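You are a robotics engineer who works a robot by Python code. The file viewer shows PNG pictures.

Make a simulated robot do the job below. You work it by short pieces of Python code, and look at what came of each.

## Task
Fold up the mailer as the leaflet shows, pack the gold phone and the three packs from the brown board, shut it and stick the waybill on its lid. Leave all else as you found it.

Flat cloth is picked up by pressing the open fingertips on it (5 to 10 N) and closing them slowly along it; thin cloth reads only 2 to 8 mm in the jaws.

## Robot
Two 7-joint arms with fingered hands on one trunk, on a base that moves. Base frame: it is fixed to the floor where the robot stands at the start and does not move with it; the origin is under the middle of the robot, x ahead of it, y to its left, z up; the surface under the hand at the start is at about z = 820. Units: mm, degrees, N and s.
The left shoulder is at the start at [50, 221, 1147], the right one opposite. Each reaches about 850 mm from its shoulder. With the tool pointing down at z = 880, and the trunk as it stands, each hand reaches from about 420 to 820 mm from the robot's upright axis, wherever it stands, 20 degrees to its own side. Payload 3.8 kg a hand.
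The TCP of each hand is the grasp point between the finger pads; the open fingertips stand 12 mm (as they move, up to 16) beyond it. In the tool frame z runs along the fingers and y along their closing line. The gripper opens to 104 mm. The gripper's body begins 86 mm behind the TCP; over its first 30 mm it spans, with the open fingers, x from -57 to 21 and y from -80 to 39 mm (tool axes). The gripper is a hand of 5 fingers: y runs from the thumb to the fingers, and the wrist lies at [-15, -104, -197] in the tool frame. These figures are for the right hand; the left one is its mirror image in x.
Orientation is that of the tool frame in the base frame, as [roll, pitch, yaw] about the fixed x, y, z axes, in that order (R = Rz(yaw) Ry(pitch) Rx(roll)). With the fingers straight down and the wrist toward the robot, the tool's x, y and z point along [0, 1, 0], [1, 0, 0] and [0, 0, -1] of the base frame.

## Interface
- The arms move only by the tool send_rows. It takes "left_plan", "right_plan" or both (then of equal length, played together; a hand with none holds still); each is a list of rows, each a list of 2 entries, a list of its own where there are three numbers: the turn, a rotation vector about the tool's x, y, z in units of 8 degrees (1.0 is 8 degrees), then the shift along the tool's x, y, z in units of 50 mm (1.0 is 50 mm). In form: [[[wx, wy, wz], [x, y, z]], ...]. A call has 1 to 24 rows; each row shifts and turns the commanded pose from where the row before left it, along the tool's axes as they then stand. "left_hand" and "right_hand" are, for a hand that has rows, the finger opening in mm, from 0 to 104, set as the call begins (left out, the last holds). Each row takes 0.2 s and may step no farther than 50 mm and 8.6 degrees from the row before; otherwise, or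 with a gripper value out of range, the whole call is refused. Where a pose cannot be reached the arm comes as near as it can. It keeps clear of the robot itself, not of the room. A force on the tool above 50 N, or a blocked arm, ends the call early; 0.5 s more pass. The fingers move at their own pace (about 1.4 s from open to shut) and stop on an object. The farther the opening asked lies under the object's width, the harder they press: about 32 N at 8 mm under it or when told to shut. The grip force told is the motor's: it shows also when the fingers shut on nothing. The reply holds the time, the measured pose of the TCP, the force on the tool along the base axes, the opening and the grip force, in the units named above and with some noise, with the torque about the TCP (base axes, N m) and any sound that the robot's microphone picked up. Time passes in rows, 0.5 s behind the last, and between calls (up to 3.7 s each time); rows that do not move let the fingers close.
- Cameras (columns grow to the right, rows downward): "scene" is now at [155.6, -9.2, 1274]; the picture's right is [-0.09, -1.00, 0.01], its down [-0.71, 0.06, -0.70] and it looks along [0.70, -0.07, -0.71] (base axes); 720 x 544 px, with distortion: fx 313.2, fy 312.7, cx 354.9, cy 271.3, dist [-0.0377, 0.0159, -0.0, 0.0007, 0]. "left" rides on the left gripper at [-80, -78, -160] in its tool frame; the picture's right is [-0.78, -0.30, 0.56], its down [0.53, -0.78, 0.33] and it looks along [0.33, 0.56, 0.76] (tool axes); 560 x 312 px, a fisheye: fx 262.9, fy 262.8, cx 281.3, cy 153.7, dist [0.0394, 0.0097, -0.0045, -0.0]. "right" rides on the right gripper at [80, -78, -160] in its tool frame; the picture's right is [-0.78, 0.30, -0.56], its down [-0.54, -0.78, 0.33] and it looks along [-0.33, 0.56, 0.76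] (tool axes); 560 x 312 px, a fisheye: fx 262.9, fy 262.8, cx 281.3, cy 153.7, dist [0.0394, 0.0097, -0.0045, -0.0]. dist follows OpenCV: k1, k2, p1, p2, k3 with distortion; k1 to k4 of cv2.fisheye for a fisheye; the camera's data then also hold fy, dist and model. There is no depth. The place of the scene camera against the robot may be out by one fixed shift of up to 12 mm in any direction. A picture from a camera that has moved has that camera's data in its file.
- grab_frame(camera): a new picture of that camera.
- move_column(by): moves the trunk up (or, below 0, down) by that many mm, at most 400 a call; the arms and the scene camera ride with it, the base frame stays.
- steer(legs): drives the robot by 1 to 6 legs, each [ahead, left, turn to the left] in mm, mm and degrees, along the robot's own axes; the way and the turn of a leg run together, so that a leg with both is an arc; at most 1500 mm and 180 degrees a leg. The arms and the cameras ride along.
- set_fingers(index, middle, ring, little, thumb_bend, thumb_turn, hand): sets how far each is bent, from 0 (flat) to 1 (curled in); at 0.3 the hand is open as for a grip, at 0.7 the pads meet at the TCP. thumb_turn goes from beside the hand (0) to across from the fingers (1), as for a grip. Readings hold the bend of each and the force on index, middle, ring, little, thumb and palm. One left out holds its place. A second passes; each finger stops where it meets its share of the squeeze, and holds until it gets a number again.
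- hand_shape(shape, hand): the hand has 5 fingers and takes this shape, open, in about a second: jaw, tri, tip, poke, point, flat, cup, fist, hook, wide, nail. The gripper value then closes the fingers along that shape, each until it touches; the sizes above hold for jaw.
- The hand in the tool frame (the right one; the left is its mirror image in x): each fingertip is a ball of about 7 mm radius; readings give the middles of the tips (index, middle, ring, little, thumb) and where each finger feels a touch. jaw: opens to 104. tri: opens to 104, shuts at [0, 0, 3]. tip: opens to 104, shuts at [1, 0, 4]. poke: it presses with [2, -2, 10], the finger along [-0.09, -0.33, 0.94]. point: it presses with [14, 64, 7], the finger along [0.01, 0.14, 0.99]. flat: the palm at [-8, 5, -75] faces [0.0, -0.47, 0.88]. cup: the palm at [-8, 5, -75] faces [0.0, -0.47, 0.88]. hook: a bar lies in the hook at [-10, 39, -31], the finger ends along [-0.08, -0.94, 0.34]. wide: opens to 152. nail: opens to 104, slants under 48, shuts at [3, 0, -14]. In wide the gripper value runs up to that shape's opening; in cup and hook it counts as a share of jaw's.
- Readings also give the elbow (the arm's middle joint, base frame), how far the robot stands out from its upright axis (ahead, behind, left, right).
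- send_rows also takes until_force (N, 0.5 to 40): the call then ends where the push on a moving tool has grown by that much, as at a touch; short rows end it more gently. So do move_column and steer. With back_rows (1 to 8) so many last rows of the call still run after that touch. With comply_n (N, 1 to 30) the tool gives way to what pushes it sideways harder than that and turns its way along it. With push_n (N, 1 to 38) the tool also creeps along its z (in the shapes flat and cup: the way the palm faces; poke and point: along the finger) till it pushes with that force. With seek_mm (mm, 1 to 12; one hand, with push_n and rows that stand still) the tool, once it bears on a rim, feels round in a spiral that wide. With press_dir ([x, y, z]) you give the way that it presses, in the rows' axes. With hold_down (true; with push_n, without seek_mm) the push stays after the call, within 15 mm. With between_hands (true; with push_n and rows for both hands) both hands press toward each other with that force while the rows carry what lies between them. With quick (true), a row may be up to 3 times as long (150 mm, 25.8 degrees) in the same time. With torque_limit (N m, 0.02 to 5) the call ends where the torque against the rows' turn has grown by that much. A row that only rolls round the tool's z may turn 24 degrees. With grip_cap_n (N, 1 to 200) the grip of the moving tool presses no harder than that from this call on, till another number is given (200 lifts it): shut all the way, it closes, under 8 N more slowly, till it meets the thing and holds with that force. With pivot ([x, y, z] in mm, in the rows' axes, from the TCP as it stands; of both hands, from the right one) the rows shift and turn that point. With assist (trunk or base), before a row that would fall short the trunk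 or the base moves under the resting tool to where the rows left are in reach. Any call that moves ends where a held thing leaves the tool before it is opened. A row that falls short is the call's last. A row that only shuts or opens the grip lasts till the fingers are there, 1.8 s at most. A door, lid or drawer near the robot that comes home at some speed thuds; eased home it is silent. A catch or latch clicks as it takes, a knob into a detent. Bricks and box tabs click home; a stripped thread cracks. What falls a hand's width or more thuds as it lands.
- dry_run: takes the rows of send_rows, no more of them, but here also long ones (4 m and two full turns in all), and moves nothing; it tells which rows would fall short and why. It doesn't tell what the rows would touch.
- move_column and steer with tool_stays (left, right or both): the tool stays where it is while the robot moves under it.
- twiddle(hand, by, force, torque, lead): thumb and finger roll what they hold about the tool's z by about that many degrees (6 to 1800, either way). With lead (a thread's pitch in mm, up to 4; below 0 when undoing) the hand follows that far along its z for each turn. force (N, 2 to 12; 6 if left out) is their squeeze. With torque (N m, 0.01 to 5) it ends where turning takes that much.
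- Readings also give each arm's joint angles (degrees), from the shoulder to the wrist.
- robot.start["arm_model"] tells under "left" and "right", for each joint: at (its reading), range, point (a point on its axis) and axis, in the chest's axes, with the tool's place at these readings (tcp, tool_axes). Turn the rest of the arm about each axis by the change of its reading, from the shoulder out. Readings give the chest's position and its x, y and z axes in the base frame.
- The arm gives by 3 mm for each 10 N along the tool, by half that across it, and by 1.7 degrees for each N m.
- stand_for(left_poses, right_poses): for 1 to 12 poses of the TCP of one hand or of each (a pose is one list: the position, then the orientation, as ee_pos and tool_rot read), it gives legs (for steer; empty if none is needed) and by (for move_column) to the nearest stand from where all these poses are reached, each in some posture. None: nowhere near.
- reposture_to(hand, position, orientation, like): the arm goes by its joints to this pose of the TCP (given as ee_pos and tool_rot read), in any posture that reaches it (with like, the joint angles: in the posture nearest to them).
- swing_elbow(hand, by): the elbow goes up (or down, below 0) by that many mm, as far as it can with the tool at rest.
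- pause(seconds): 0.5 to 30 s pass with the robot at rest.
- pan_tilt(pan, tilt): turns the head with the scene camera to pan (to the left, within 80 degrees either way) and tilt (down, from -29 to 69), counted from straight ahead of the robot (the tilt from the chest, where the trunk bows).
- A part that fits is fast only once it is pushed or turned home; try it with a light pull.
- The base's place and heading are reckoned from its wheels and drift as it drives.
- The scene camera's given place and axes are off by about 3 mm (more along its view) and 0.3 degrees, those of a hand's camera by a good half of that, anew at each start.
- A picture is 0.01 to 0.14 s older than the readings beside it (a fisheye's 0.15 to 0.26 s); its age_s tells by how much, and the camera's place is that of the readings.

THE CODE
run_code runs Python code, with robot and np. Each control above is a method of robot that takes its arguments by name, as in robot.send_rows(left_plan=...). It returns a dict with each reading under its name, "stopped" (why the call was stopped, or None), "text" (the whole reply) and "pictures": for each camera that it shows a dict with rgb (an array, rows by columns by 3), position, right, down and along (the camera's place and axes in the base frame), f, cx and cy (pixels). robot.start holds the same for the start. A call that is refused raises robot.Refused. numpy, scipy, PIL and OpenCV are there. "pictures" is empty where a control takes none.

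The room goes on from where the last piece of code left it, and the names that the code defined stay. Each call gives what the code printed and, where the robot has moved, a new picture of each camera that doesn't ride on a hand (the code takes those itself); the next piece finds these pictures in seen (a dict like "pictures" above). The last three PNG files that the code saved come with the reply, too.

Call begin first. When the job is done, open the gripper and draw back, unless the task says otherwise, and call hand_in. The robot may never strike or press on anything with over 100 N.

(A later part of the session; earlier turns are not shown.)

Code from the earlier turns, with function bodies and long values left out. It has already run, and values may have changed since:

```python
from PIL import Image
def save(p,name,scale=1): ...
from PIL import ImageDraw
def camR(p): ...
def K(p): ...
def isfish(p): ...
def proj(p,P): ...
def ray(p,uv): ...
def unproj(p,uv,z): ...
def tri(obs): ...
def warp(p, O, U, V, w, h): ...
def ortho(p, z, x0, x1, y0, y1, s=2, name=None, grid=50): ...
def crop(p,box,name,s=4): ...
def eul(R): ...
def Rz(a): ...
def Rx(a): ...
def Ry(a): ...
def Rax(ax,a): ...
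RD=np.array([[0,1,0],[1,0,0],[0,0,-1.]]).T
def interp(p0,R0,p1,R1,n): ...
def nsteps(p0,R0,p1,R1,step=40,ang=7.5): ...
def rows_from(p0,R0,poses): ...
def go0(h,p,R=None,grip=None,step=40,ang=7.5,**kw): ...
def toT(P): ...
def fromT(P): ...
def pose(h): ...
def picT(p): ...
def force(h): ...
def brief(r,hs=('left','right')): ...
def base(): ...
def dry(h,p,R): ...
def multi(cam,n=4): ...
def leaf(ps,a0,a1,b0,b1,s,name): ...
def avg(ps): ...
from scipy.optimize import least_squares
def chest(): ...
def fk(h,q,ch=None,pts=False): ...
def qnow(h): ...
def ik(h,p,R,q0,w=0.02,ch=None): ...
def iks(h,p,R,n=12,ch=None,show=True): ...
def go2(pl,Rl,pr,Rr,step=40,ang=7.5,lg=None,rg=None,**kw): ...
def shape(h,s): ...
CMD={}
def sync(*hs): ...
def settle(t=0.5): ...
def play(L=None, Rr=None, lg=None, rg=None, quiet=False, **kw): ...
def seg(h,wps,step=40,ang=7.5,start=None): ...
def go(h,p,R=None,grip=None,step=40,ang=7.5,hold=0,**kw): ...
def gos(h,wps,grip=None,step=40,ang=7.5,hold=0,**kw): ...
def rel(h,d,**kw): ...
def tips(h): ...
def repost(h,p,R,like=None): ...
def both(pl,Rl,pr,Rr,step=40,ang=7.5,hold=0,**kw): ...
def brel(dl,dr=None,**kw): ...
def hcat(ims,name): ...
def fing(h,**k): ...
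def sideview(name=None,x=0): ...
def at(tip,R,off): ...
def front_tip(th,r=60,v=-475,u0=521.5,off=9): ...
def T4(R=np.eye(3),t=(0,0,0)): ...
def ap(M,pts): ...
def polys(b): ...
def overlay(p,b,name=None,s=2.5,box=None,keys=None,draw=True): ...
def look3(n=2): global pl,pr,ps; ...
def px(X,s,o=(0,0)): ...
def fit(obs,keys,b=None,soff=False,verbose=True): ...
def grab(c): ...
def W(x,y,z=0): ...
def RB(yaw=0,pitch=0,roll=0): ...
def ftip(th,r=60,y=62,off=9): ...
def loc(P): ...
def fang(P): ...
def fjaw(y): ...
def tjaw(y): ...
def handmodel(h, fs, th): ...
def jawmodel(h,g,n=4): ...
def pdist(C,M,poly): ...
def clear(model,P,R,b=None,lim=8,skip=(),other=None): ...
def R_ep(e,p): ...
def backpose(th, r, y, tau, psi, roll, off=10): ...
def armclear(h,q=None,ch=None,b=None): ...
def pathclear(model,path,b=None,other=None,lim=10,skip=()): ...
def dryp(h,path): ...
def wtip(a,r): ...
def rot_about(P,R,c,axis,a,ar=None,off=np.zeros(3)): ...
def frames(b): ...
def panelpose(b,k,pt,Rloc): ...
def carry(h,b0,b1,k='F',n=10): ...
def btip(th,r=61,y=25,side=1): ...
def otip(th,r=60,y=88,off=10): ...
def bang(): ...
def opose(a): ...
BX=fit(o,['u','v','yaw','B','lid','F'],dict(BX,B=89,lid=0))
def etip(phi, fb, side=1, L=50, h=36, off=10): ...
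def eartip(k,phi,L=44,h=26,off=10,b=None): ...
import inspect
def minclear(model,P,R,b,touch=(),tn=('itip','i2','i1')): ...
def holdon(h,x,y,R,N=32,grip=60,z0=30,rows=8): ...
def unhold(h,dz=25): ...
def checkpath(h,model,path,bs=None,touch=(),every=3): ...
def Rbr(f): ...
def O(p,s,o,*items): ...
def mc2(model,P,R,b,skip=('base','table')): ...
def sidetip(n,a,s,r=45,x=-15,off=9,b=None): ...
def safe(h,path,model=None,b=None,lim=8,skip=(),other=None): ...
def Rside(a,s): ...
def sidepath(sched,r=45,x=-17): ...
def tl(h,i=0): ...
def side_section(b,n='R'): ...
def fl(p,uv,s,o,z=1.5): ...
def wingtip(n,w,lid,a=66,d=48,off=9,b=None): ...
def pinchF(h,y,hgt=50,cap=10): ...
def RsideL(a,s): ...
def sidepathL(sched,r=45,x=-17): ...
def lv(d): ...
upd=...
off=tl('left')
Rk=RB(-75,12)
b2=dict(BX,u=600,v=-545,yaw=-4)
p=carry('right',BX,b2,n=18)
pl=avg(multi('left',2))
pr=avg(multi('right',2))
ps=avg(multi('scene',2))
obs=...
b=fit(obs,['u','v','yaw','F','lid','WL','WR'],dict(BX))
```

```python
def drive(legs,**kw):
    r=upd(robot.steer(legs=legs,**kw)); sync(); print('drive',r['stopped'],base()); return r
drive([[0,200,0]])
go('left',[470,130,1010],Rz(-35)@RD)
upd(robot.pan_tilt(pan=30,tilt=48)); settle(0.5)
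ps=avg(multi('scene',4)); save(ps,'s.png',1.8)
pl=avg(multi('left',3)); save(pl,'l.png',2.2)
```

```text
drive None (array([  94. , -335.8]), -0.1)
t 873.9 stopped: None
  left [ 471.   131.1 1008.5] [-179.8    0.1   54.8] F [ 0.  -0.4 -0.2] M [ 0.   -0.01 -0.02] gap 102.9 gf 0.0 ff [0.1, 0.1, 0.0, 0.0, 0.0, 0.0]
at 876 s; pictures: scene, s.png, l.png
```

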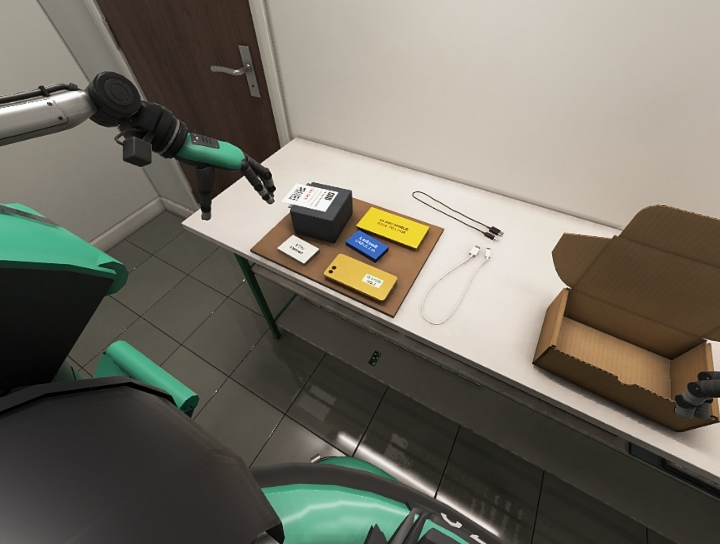

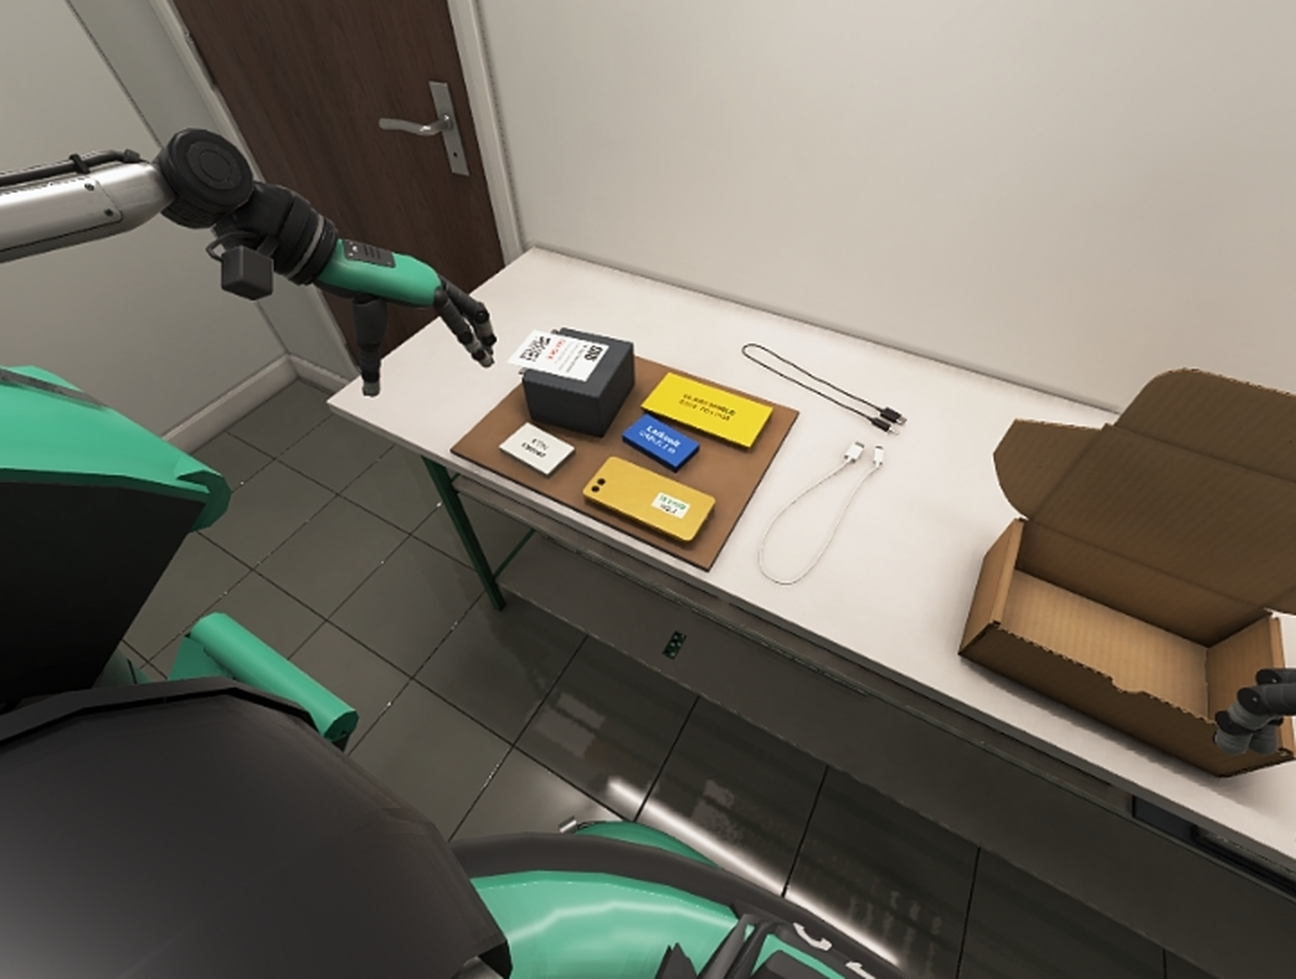

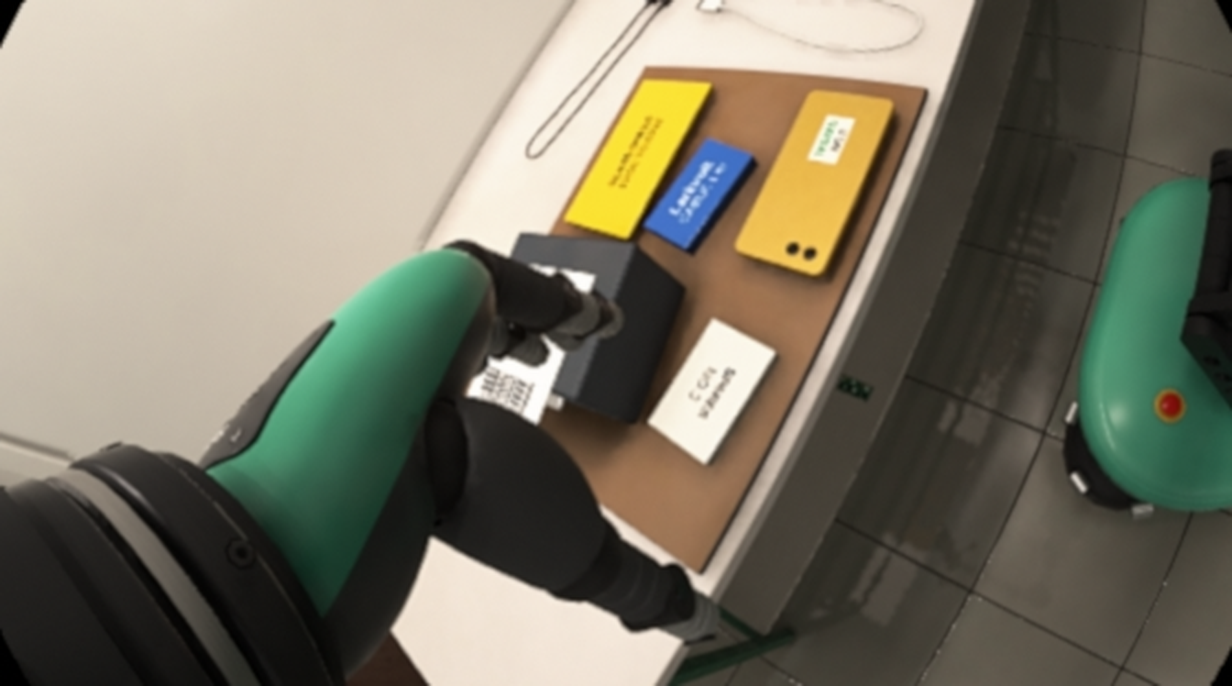

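```python
psA,plA=ps,pl
crop(psA,(245,170,455,325),'s.png',s=6); crop(plA,(245,20,430,220),'l.png',s=5)
go('left',[470,10,960],Rz(-10)@Ry(-5)@RD,quiet=True); settle(0.6)
plB=avg(multi('left',3)); save(plB,'l2.png',2.2)
```

```text
at 878 s; pictures: scene, s.png, l.png, l2.png
```

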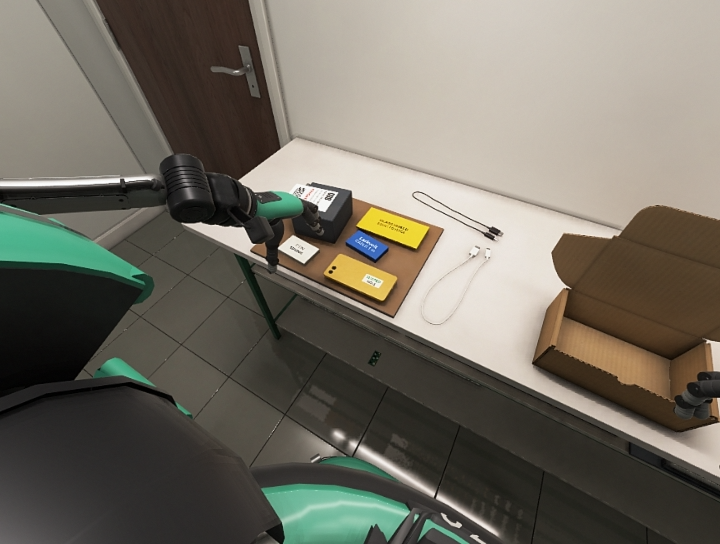

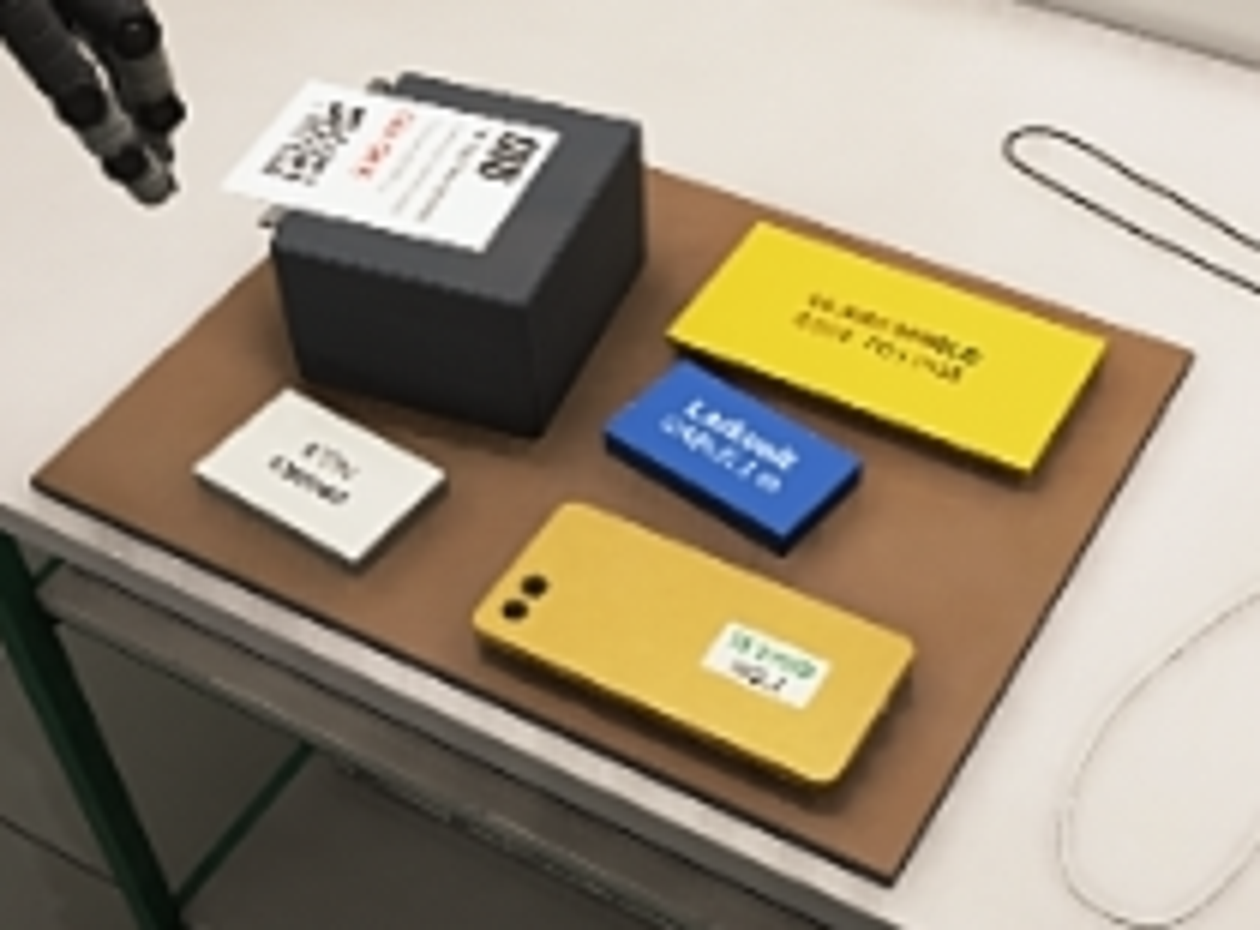

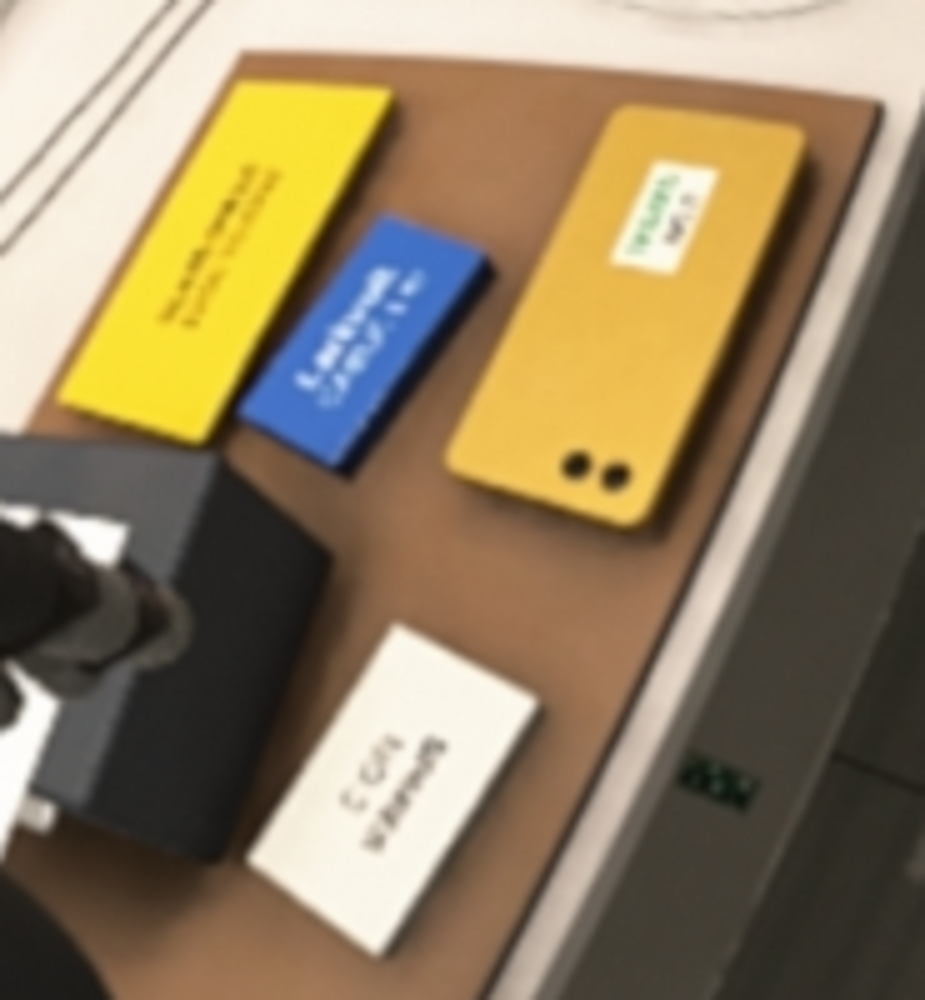

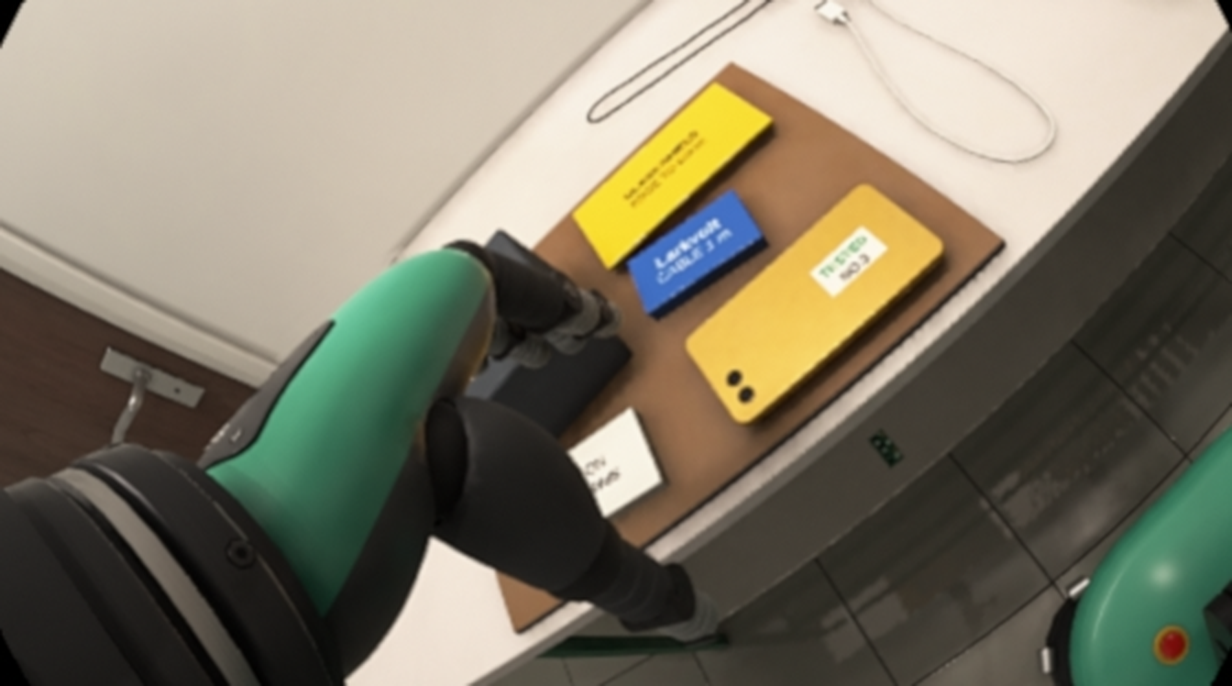

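```python
def S_(uv): return (psA,px(uv,6,(245,170)))
def A_(uv): return (plA,px(uv,5,(245,20)))
def B_(uv): return (plB,px(uv,2.2))
# corners: front-left, front-right, back-right, back-left
IT={'yellow':[[S_((665,334)),A_((205,444)),B_((611,268))],[S_((1030,473)),A_((393,90)),B_((774,120))],[S_((1107,339)),A_((236,82)),B_((716,83))],[S_((761,221)),A_((58,401)),B_((572,213))]],
'blue':[[S_((603,427)),A_((333,467)),B_((650,312))],[S_((782,538)),A_((487,250)),B_((765,236))],[S_((862,462)),A_((388,213)),B_((731,191))],[S_((684,358)),A_((238,413)),B_((626,263))]],
'white':[[S_((192,467)),A_((379,957))],[S_((354,562)),A_((540,698)),B_((663,481))],[S_((447,472)),A_((396,623)),B_((630,407))],[S_((289,388)),A_((246,858))]],
'phone':[[S_((465,627)),A_((645,533)),B_((744,428))],[S_((835,790)),A_((812,126)),B_((950,247))],[S_((921,638)),A_((615,102)),B_((864,180))],[S_((568,495)),A_((440,470)),B_((683,340))]],
'board':[[S_((30,482)),B_((518,630))],[S_((890,880)),A_((880,102)),B_((1003,243))],[S_((1194,352)),A_((243,50)),B_((732,62))],[]],
'bill':[[S_((221,187))],[S_((484,253))],[S_((560,133))],[S_((309,78))]]}
def rectpts(x):
    u,v,z,yaw,L,Wd=x; return np.array([u,v,z])+np.array([[-Wd/2,L/2,0],[-Wd/2,-L/2,0],[Wd/2,-L/2,0],[Wd/2,L/2,0]])@Rz(yaw).T
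def fitrect(obs,x0):
    def f(x):
        P=rectpts(x); return np.concatenate([proj(p,P[i])[0]-uv for i,o in enumerate(obs) for p,uv in o])
    s=least_squares(f,x0,loss='soft_l1'); return s.x.round(1),np.sqrt(np.mean(s.fun**2)).round(2)
RECT={}
for k,x0 in dict(yellow=[720,-80,835,0,160,80],blue=[650,-60,835,0,80,50],white=[560,90,835,0,80,50],phone=[560,-70,835,0,150,75],board=[640,0,825,0,380,290]).items():
    x,e=fitrect(IT[k],x0); RECT[k]=x; print(k,x,e)
print(tri([S_((526,306)),A_((218,452))]),tri([S_((541,436)),A_((334,556)),B_((632,353))]),tri([S_((484,253)),A_((130,522))]))
overlay(psA,BX,'a.png',box='auto')
```

```text
yellow [724.8 -66.2 836.2   0.1 159.8  83.3] 0.4
blue [640.1 -40.2 837.8 -10.5  89.8  49.4] 0.68
white [552.7  93.8 837.1  -5.7  83.5  54.8] 0.54
phone [550.1 -73.5 839.5   0.2 146.2  71.9] 0.52
board [648.7  13.9 821.6  -0.2 378.2 289.7] 0.37
(array([617.14,  32.19, 896.46]), [array([-0.,  0.]), array([-0.1,  0. ])]) (array([617.49,  34.28, 826.01]), [array([-0.7,  0.3]), array([-1. , -0.2]), array([ 1. , -0.5])]) (array([632.9 ,  60.96, 898.73]), [array([0., 0.]), array([-0.,  0.])])
a.png box (507, 178, 720, 456) s 3.597
at 878 s; pictures: a.png
```

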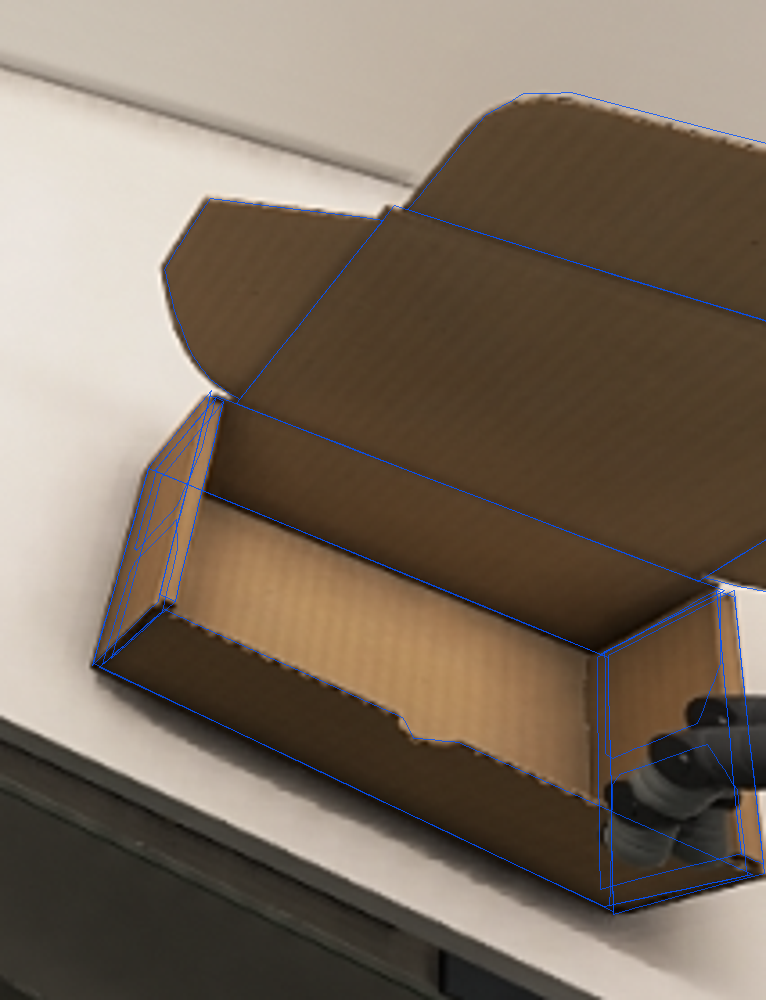

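```python
for g in(56,62,78,90):
    m=jawmodel('left',g)
    for z in(12,24,36,48):
        best=max((min(mc2(m,W(x,y,zz),RB(0,p),BX) for zz in(z,z+20,z+40,z+70)),x,p) for x in(-12,-8,-4,0,4,8,12) for p in(0,) for y in(-10,))
        print(g,z,best)
C,rad,nm=jawmodel('left',90)
for zz in range(10,-90,-10):
    s=np.abs(C[:,2]-zz)<5
    if s.any(): print(zz,round((C[s,1]-rad[s]).min()),round((C[s,1]+rad[s]).max()))
```

```text
56 12 ((14, 'B', 'r0'), -4, 0)
56 24 ((14, 'F', 't0'), -4, 0)
56 36 ((14, 'B', 'i0'), -4, 0)
56 48 ((15, 'F', 't1'), -4, 0)
62 12 ((12, 'F', 't1'), -4, 0)
62 24 ((13, 'F', 't1'), -4, 0)
62 36 ((13, 'F', 't1'), -4, 0)
62 48 ((14, 'F', 't1'), -4, 0)
78 12 ((8, 'F', 't1'), -4, 0)
78 24 ((9, 'F', 't1'), -4, 0)
78 36 ((9, 'F', 't1'), -4, 0)
78 48 ((10, 'F', 't1'), -4, 0)
90 12 ((3, 'F', 'ttip'), -4, 0)
90 24 ((4, 'F', 'ttip'), -4, 0)
90 36 ((5, 'F', 'ttip'), -4, 0)
90 48 ((5, 'F', 'ttip'), -4, 0)
0 -60 59
-10 -60 64
-20 -59 64
-30 -56 64
-40 -54 64
-50 -53 63
-60 -51 58
-70 -49 49
-80 -47 39
at 878 s; pictures: none, as the robot has not moved
```

```python
def drawrects(p,name,s=2.2,keys=None,box=None):
    box=box or (0,0,p['rgb'].shape[1],p['rgb'].shape[0])
    im=Image.fromarray(p['rgb']).crop(box); im=im.resize((int(im.width*s),int(im.height*s)),Image.BICUBIC); d=ImageDraw.Draw(im,'RGBA')
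    for k,x in RECT.items():
        if keys and k not in keys: continue
        Q=rectpts(x); pts=np.vstack([np.linspace(Q[i],Q[(i+1)%4],8) for i in range(4)])
        d.line([tuple(t) for t in (proj(p,pts)+0.5-np.array(box[:2]))*s],fill=(255,0,255,220),width=1)
    im.save(name)
x=RECT['phone']; Pg=np.array([x[0],x[1]-5,0]); Rg=Rz(x[3])@RD
r=go('left',Pg+[0,0,865],Rg,grip=84,grip_cap_n=200,hold=2); settle(0.5)
print(tips('left').round(1))
pl=avg(multi('left',2)); drawrects(pl,'l.png')
ps=grab('scene'); drawrects(ps,'s.png',5,box=(245,170,455,325))
```

```text
t 879.3 stopped: None
  left [551.4 -76.6 866.4] [-179.7    0.    90.2] F [0.7 0.5 0.4] M [-0.01 -0.03  0.02] gap 88.2 gf 0.2 ff [0.0, 0.0, 0.0, 0.1, 0.0, 0.1]
[[600.  -82.7 861.5]
 [596.1 -64.8 862. ]
 [601.  -49.4 865.4]
 [601.3 -34.7 882.6]
 [511.3 -76.2 862.4]]
at 880 s; pictures: scene, l.png, s.png
```

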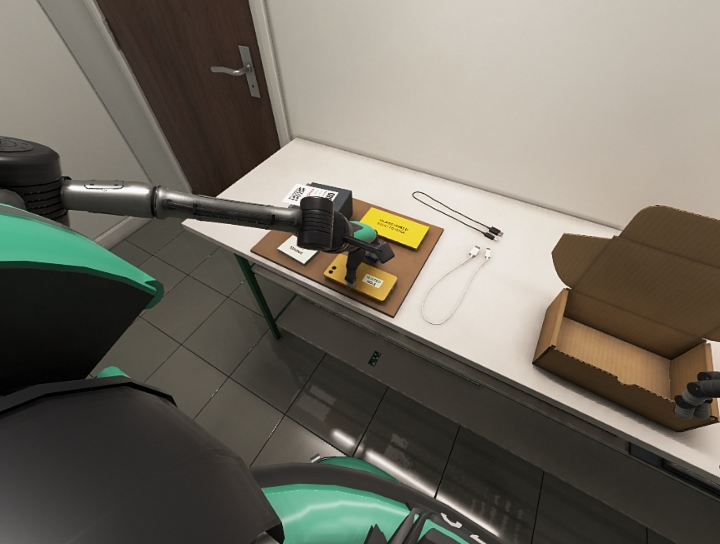

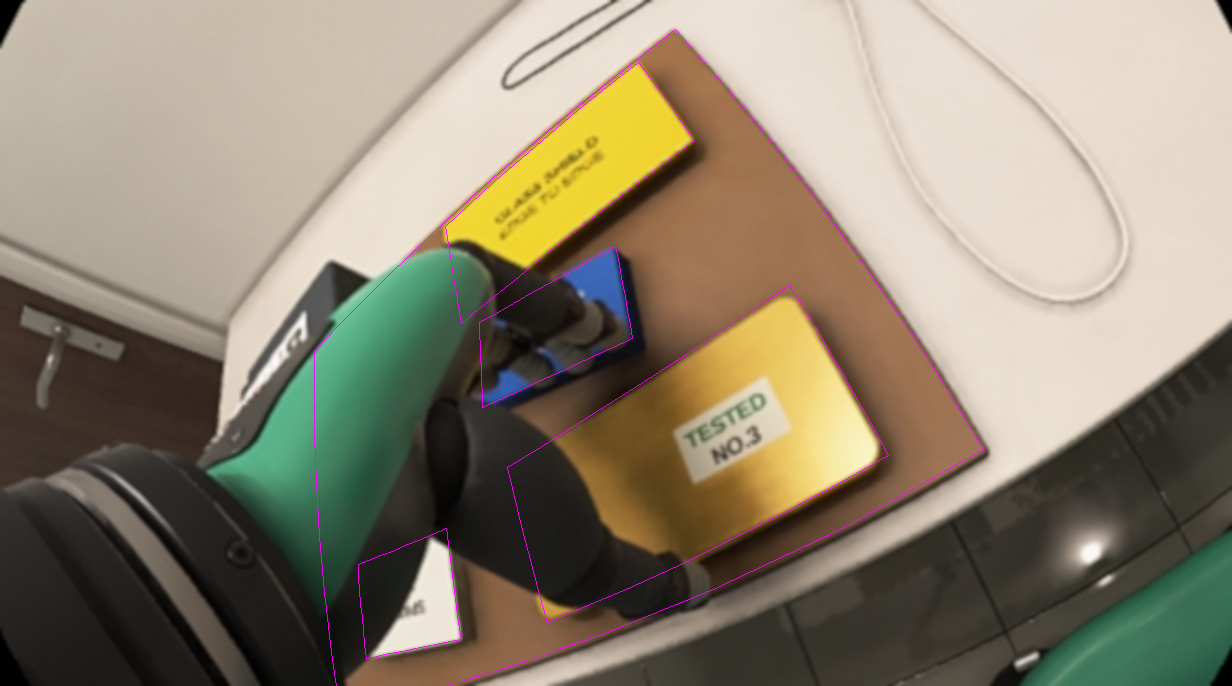

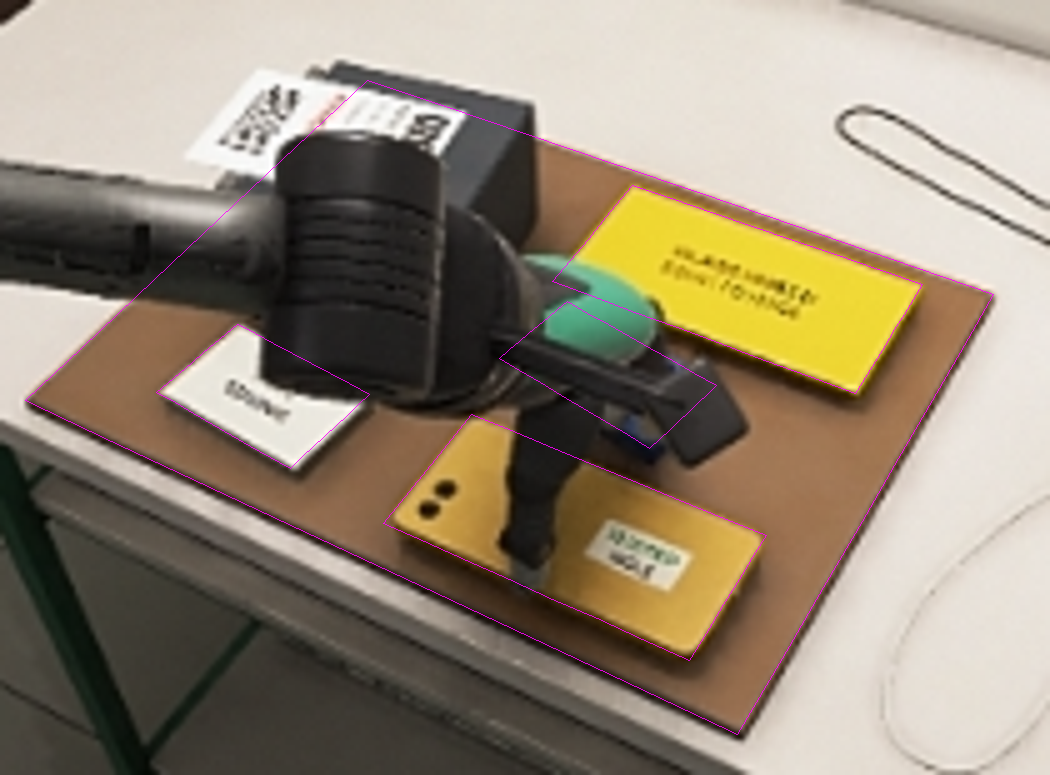

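```python
for i in range(4):
    r=settle(0.5); print(r['left_finger_gap'],r['left_bend'],tips('left')[:,0].round(1),pose('left')[0].round(1))
```

```text
84.1 [0.36, 0.4, 0.37, 0.38, 0.39, 0.99] [599.2 598.4 601.1 601.3 511.4] [551.2 -76.4 866.5]
87.7 [0.37, 0.38, 0.37, 0.38, 0.36, 0.98] [600.1 599.7 601.1 601.3 500.5] [551.2 -76.4 866.5]
87.7 [0.37, 0.38, 0.37, 0.38, 0.36, 0.98] [600.1 599.8 601.1 601.4 500.5] [551.2 -76.5 866.5]
87.7 [0.37, 0.38, 0.37, 0.38, 0.36, 0.98] [600.1 599.8 601.1 601.4 500.5] [551.2 -76.5 866.5]
at 882 s; pictures: scene
```

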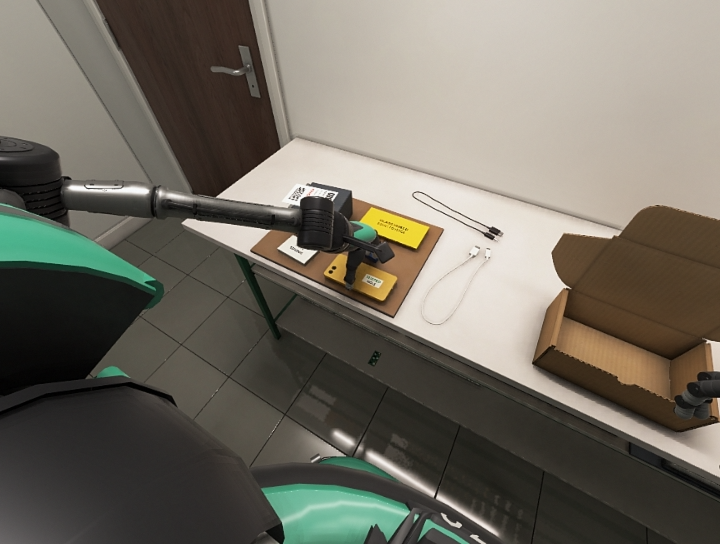

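```python
r=go('left',[547,-78,850],Rg,step=8,quiet=True)
r=go('left',[547,-78,828],Rg,step=2,until_force=3); print(tips('left').round(1), r['left_touch'])
pl=avg(multi('left',2)); drawrects(pl,'l.png')
```

```text
t 884.7 stopped: stopped in row 7 (left hand): the force on the tool changed by as much as was asked; the commanded pose now lies on the row's line, as far along as the tool got
  left [547.1 -75.9 840.2] [-179.9    0.1   90.2] F [-0.6 -0.1  1.7] M [ 0.03 -0.04  0.01] gap 87.3 gf 0.1 ff [0.0, 1.0, 0.0, 0.1, 0.0, 0.0]
  > stopped in row 7 (left hand): the force on the tool changed by as much as was asked; the commanded pose now lies on the row's line, as far along as the tool got
[[596.  -81.5 836.3]
 [595.7 -64.7 836.4]
 [597.  -48.7 839.3]
 [597.2 -34.  856.4]
 [496.4 -76.5 835.9]] [None, [7.4, 51.3, 9.8], None, None, None]
at 885 s; pictures: scene, l.png
```

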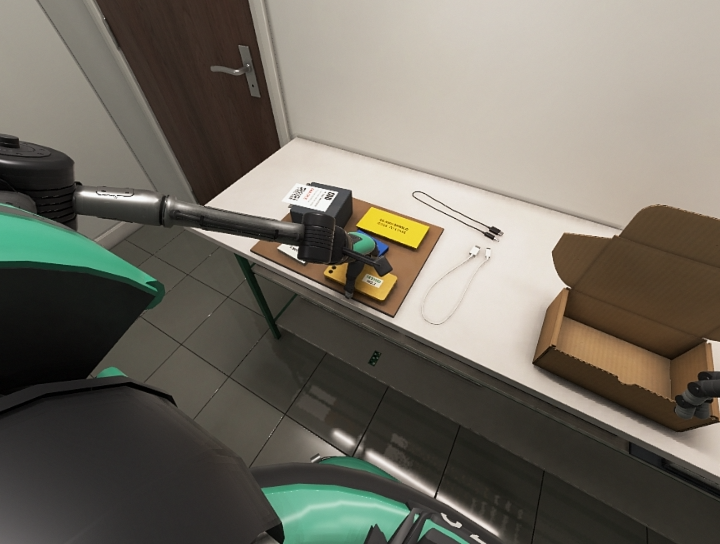

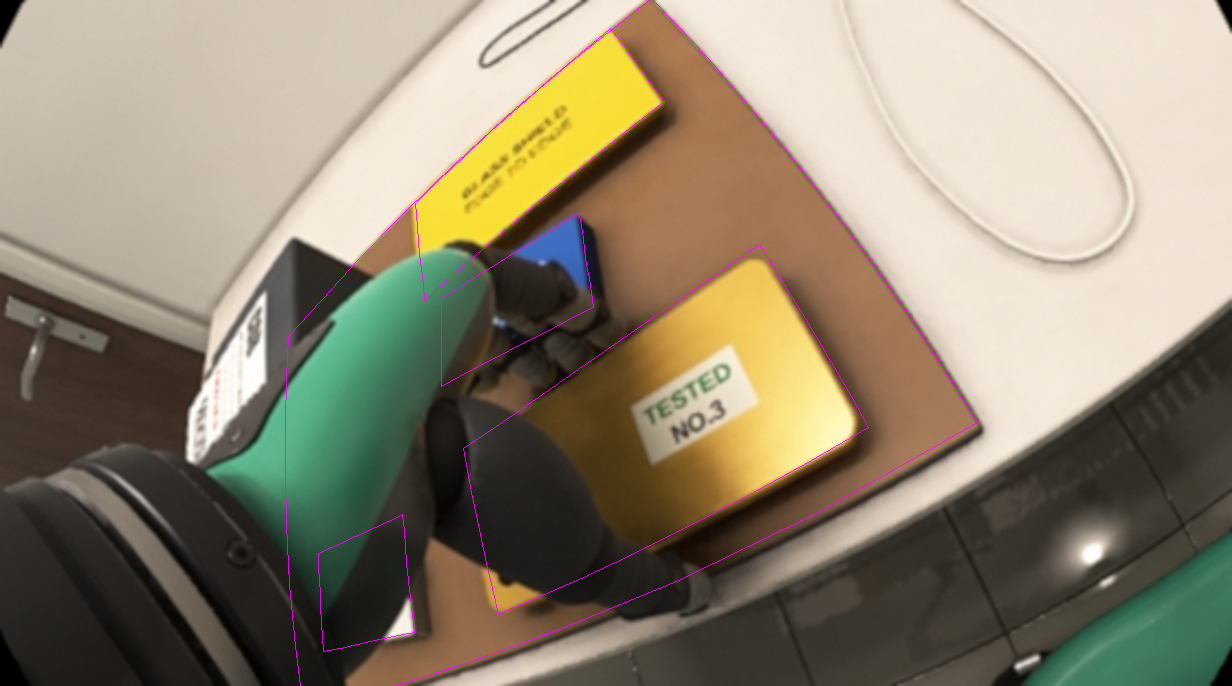

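```python
r=go('left',[549.5,-78,839.8],Rg,step=2,hold=1,quiet=True); print(pose('left')[0])
r=play(L=[CMD['left']]*9,lg=0,grip_cap_n=22); r=settle(0.5); print(tips('left').round(1), r['left_touch'],r['left_finger forces'])
pl=avg(multi('left',2)); drawrects(pl,'l.png')
r=rel('left',[0,0,16],step=4,hold=3); print(r['left_touch'],r.get('left_mean force'))
pl=avg(multi('left',2)); drawrects(pl,'l2.png')
```

```text
[551.83 -78.52 839.7 ]
t 888.0 stopped: None
  left [551.7 -78.7 839.5] [-179.7    0.    90.1] F [1.2 0.4 0.7] M [ 0.03 -0.01  0.02] gap 64.7 gf 22.0 ff [11.3, 5.8, 3.4, 0.0, 20.2, 0.0]
[[587.7 -84.4 834.8]
 [588.4 -67.4 835.2]
 [588.6 -51.1 839.4]
 [584.7 -35.4 851.7]
 [510.1 -80.2 836. ]] [[-5.3, 32.7, 2.9], [11.4, 32.4, 2.7], [26.7, 31.9, -0.2], None, [0.1, -37.3, 3.6]] [11.3, 5.9, 3.2, 0.0, 20.5, 0.0]
t 890.0 stopped: None
  left [550.4 -79.5 855.2] [-179.7    0.    90.2] F [ 0.3 -0.6 -1.3] M [ 0.   -0.01  0.01] gap 64.7 gf 22.0 ff [10.1, 6.2, 3.4, 0.0, 20.7, 0.0]
[[-6.3, 31.7, 2.3], [11.3, 31.8, 1.2], [26.6, 32.3, 0.3], None, [0.0, -38.2, 3.4]] [0.13, 0.39, -1.89]
at 890 s; pictures: scene, l.png, l2.png
```

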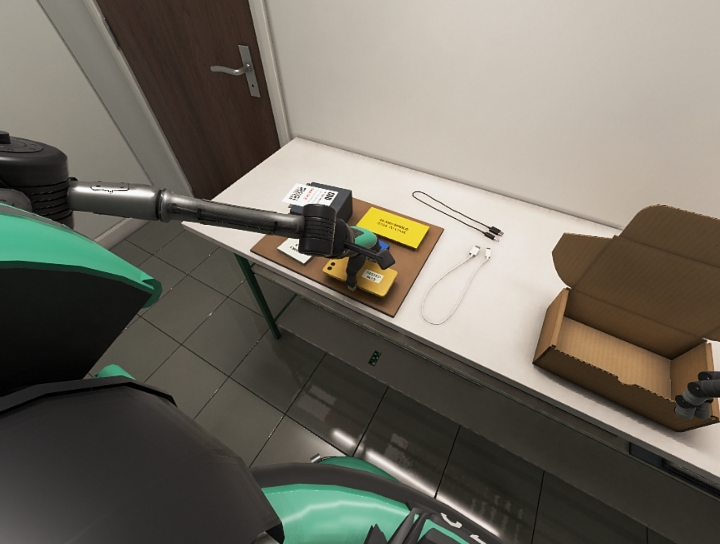

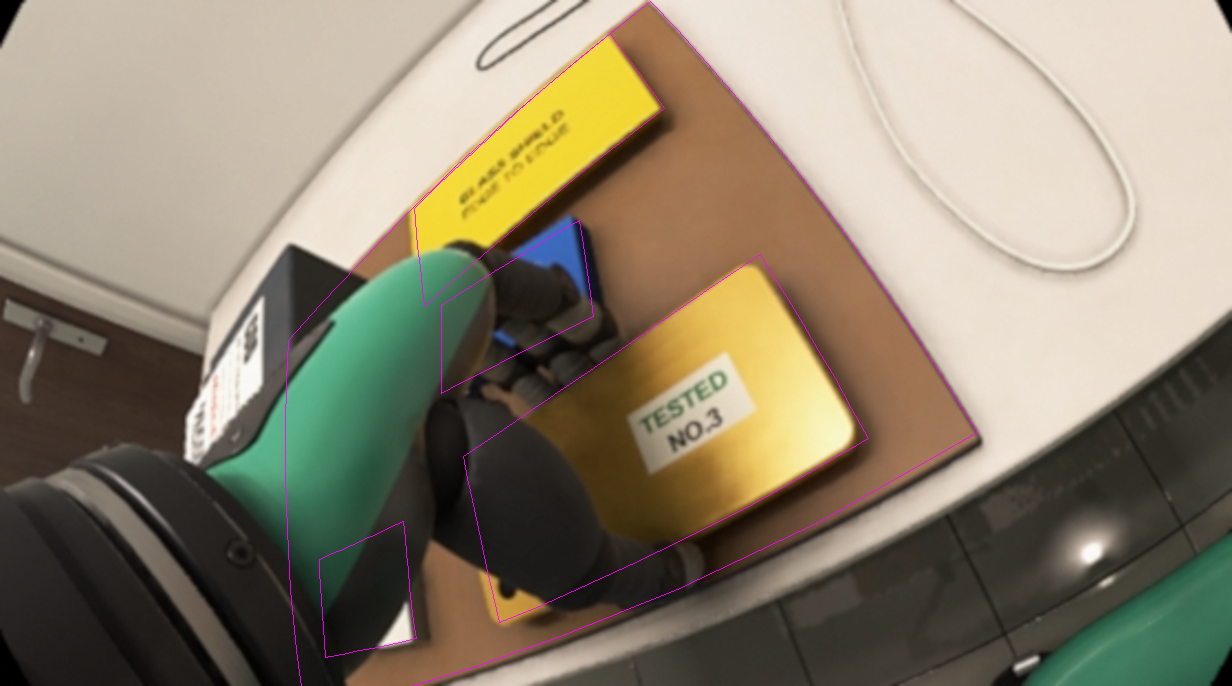

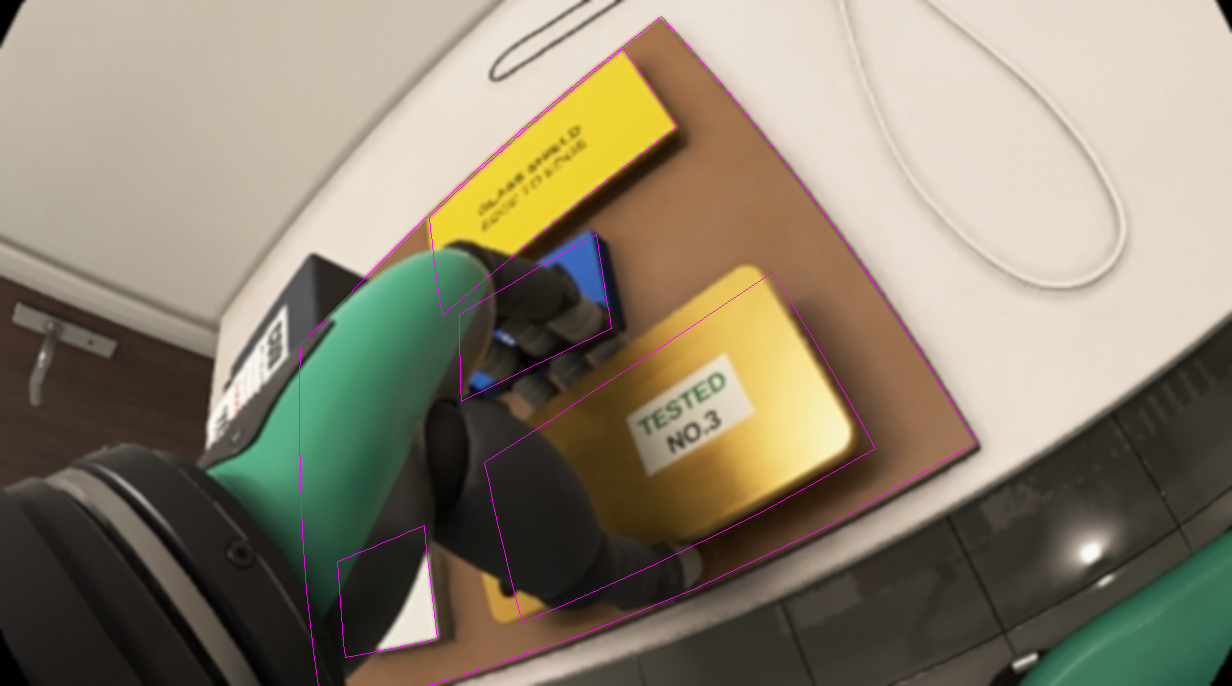

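```python
r=go('left',[550,-120,950],Rg,step=20,quiet=True)
drive([[0,-170,0]]); upd(robot.pan_tilt(pan=0,tilt=48))
p=seg('left',[(W(-25,200,135),RB(0)),(W(-4,-5,125),RB(0))],step=30)
if safe('left',p,jawmodel('left',66),lim=6):
    r=play(L=p); settle(0.6)
    pl=avg(multi('left',2)); overlay(pl,BX,'l.png',s=2.2)
    ps=grab('scene'); overlay(ps,BX,'a.png',box='auto')
```

```text
drive None (array([  93.9, -505.3]), -0.3)
t 898.1 stopped: None
  left [ 595.7 -548.   946.8] [179.9   0.1  87.9] F [-0.4  0.2 -0.7] M [ 0.01 -0.01 -0.01] gap 64.6 gf 22.1 ff [10.2, 5.4, 3.2, 0.0, 19.7, 0.0]
l.png box (0, 0, 560, 312) s 2.2
a.png box (272, 122, 490, 338) s 4.63
at 899 s; pictures: scene, l.png, a.png
```

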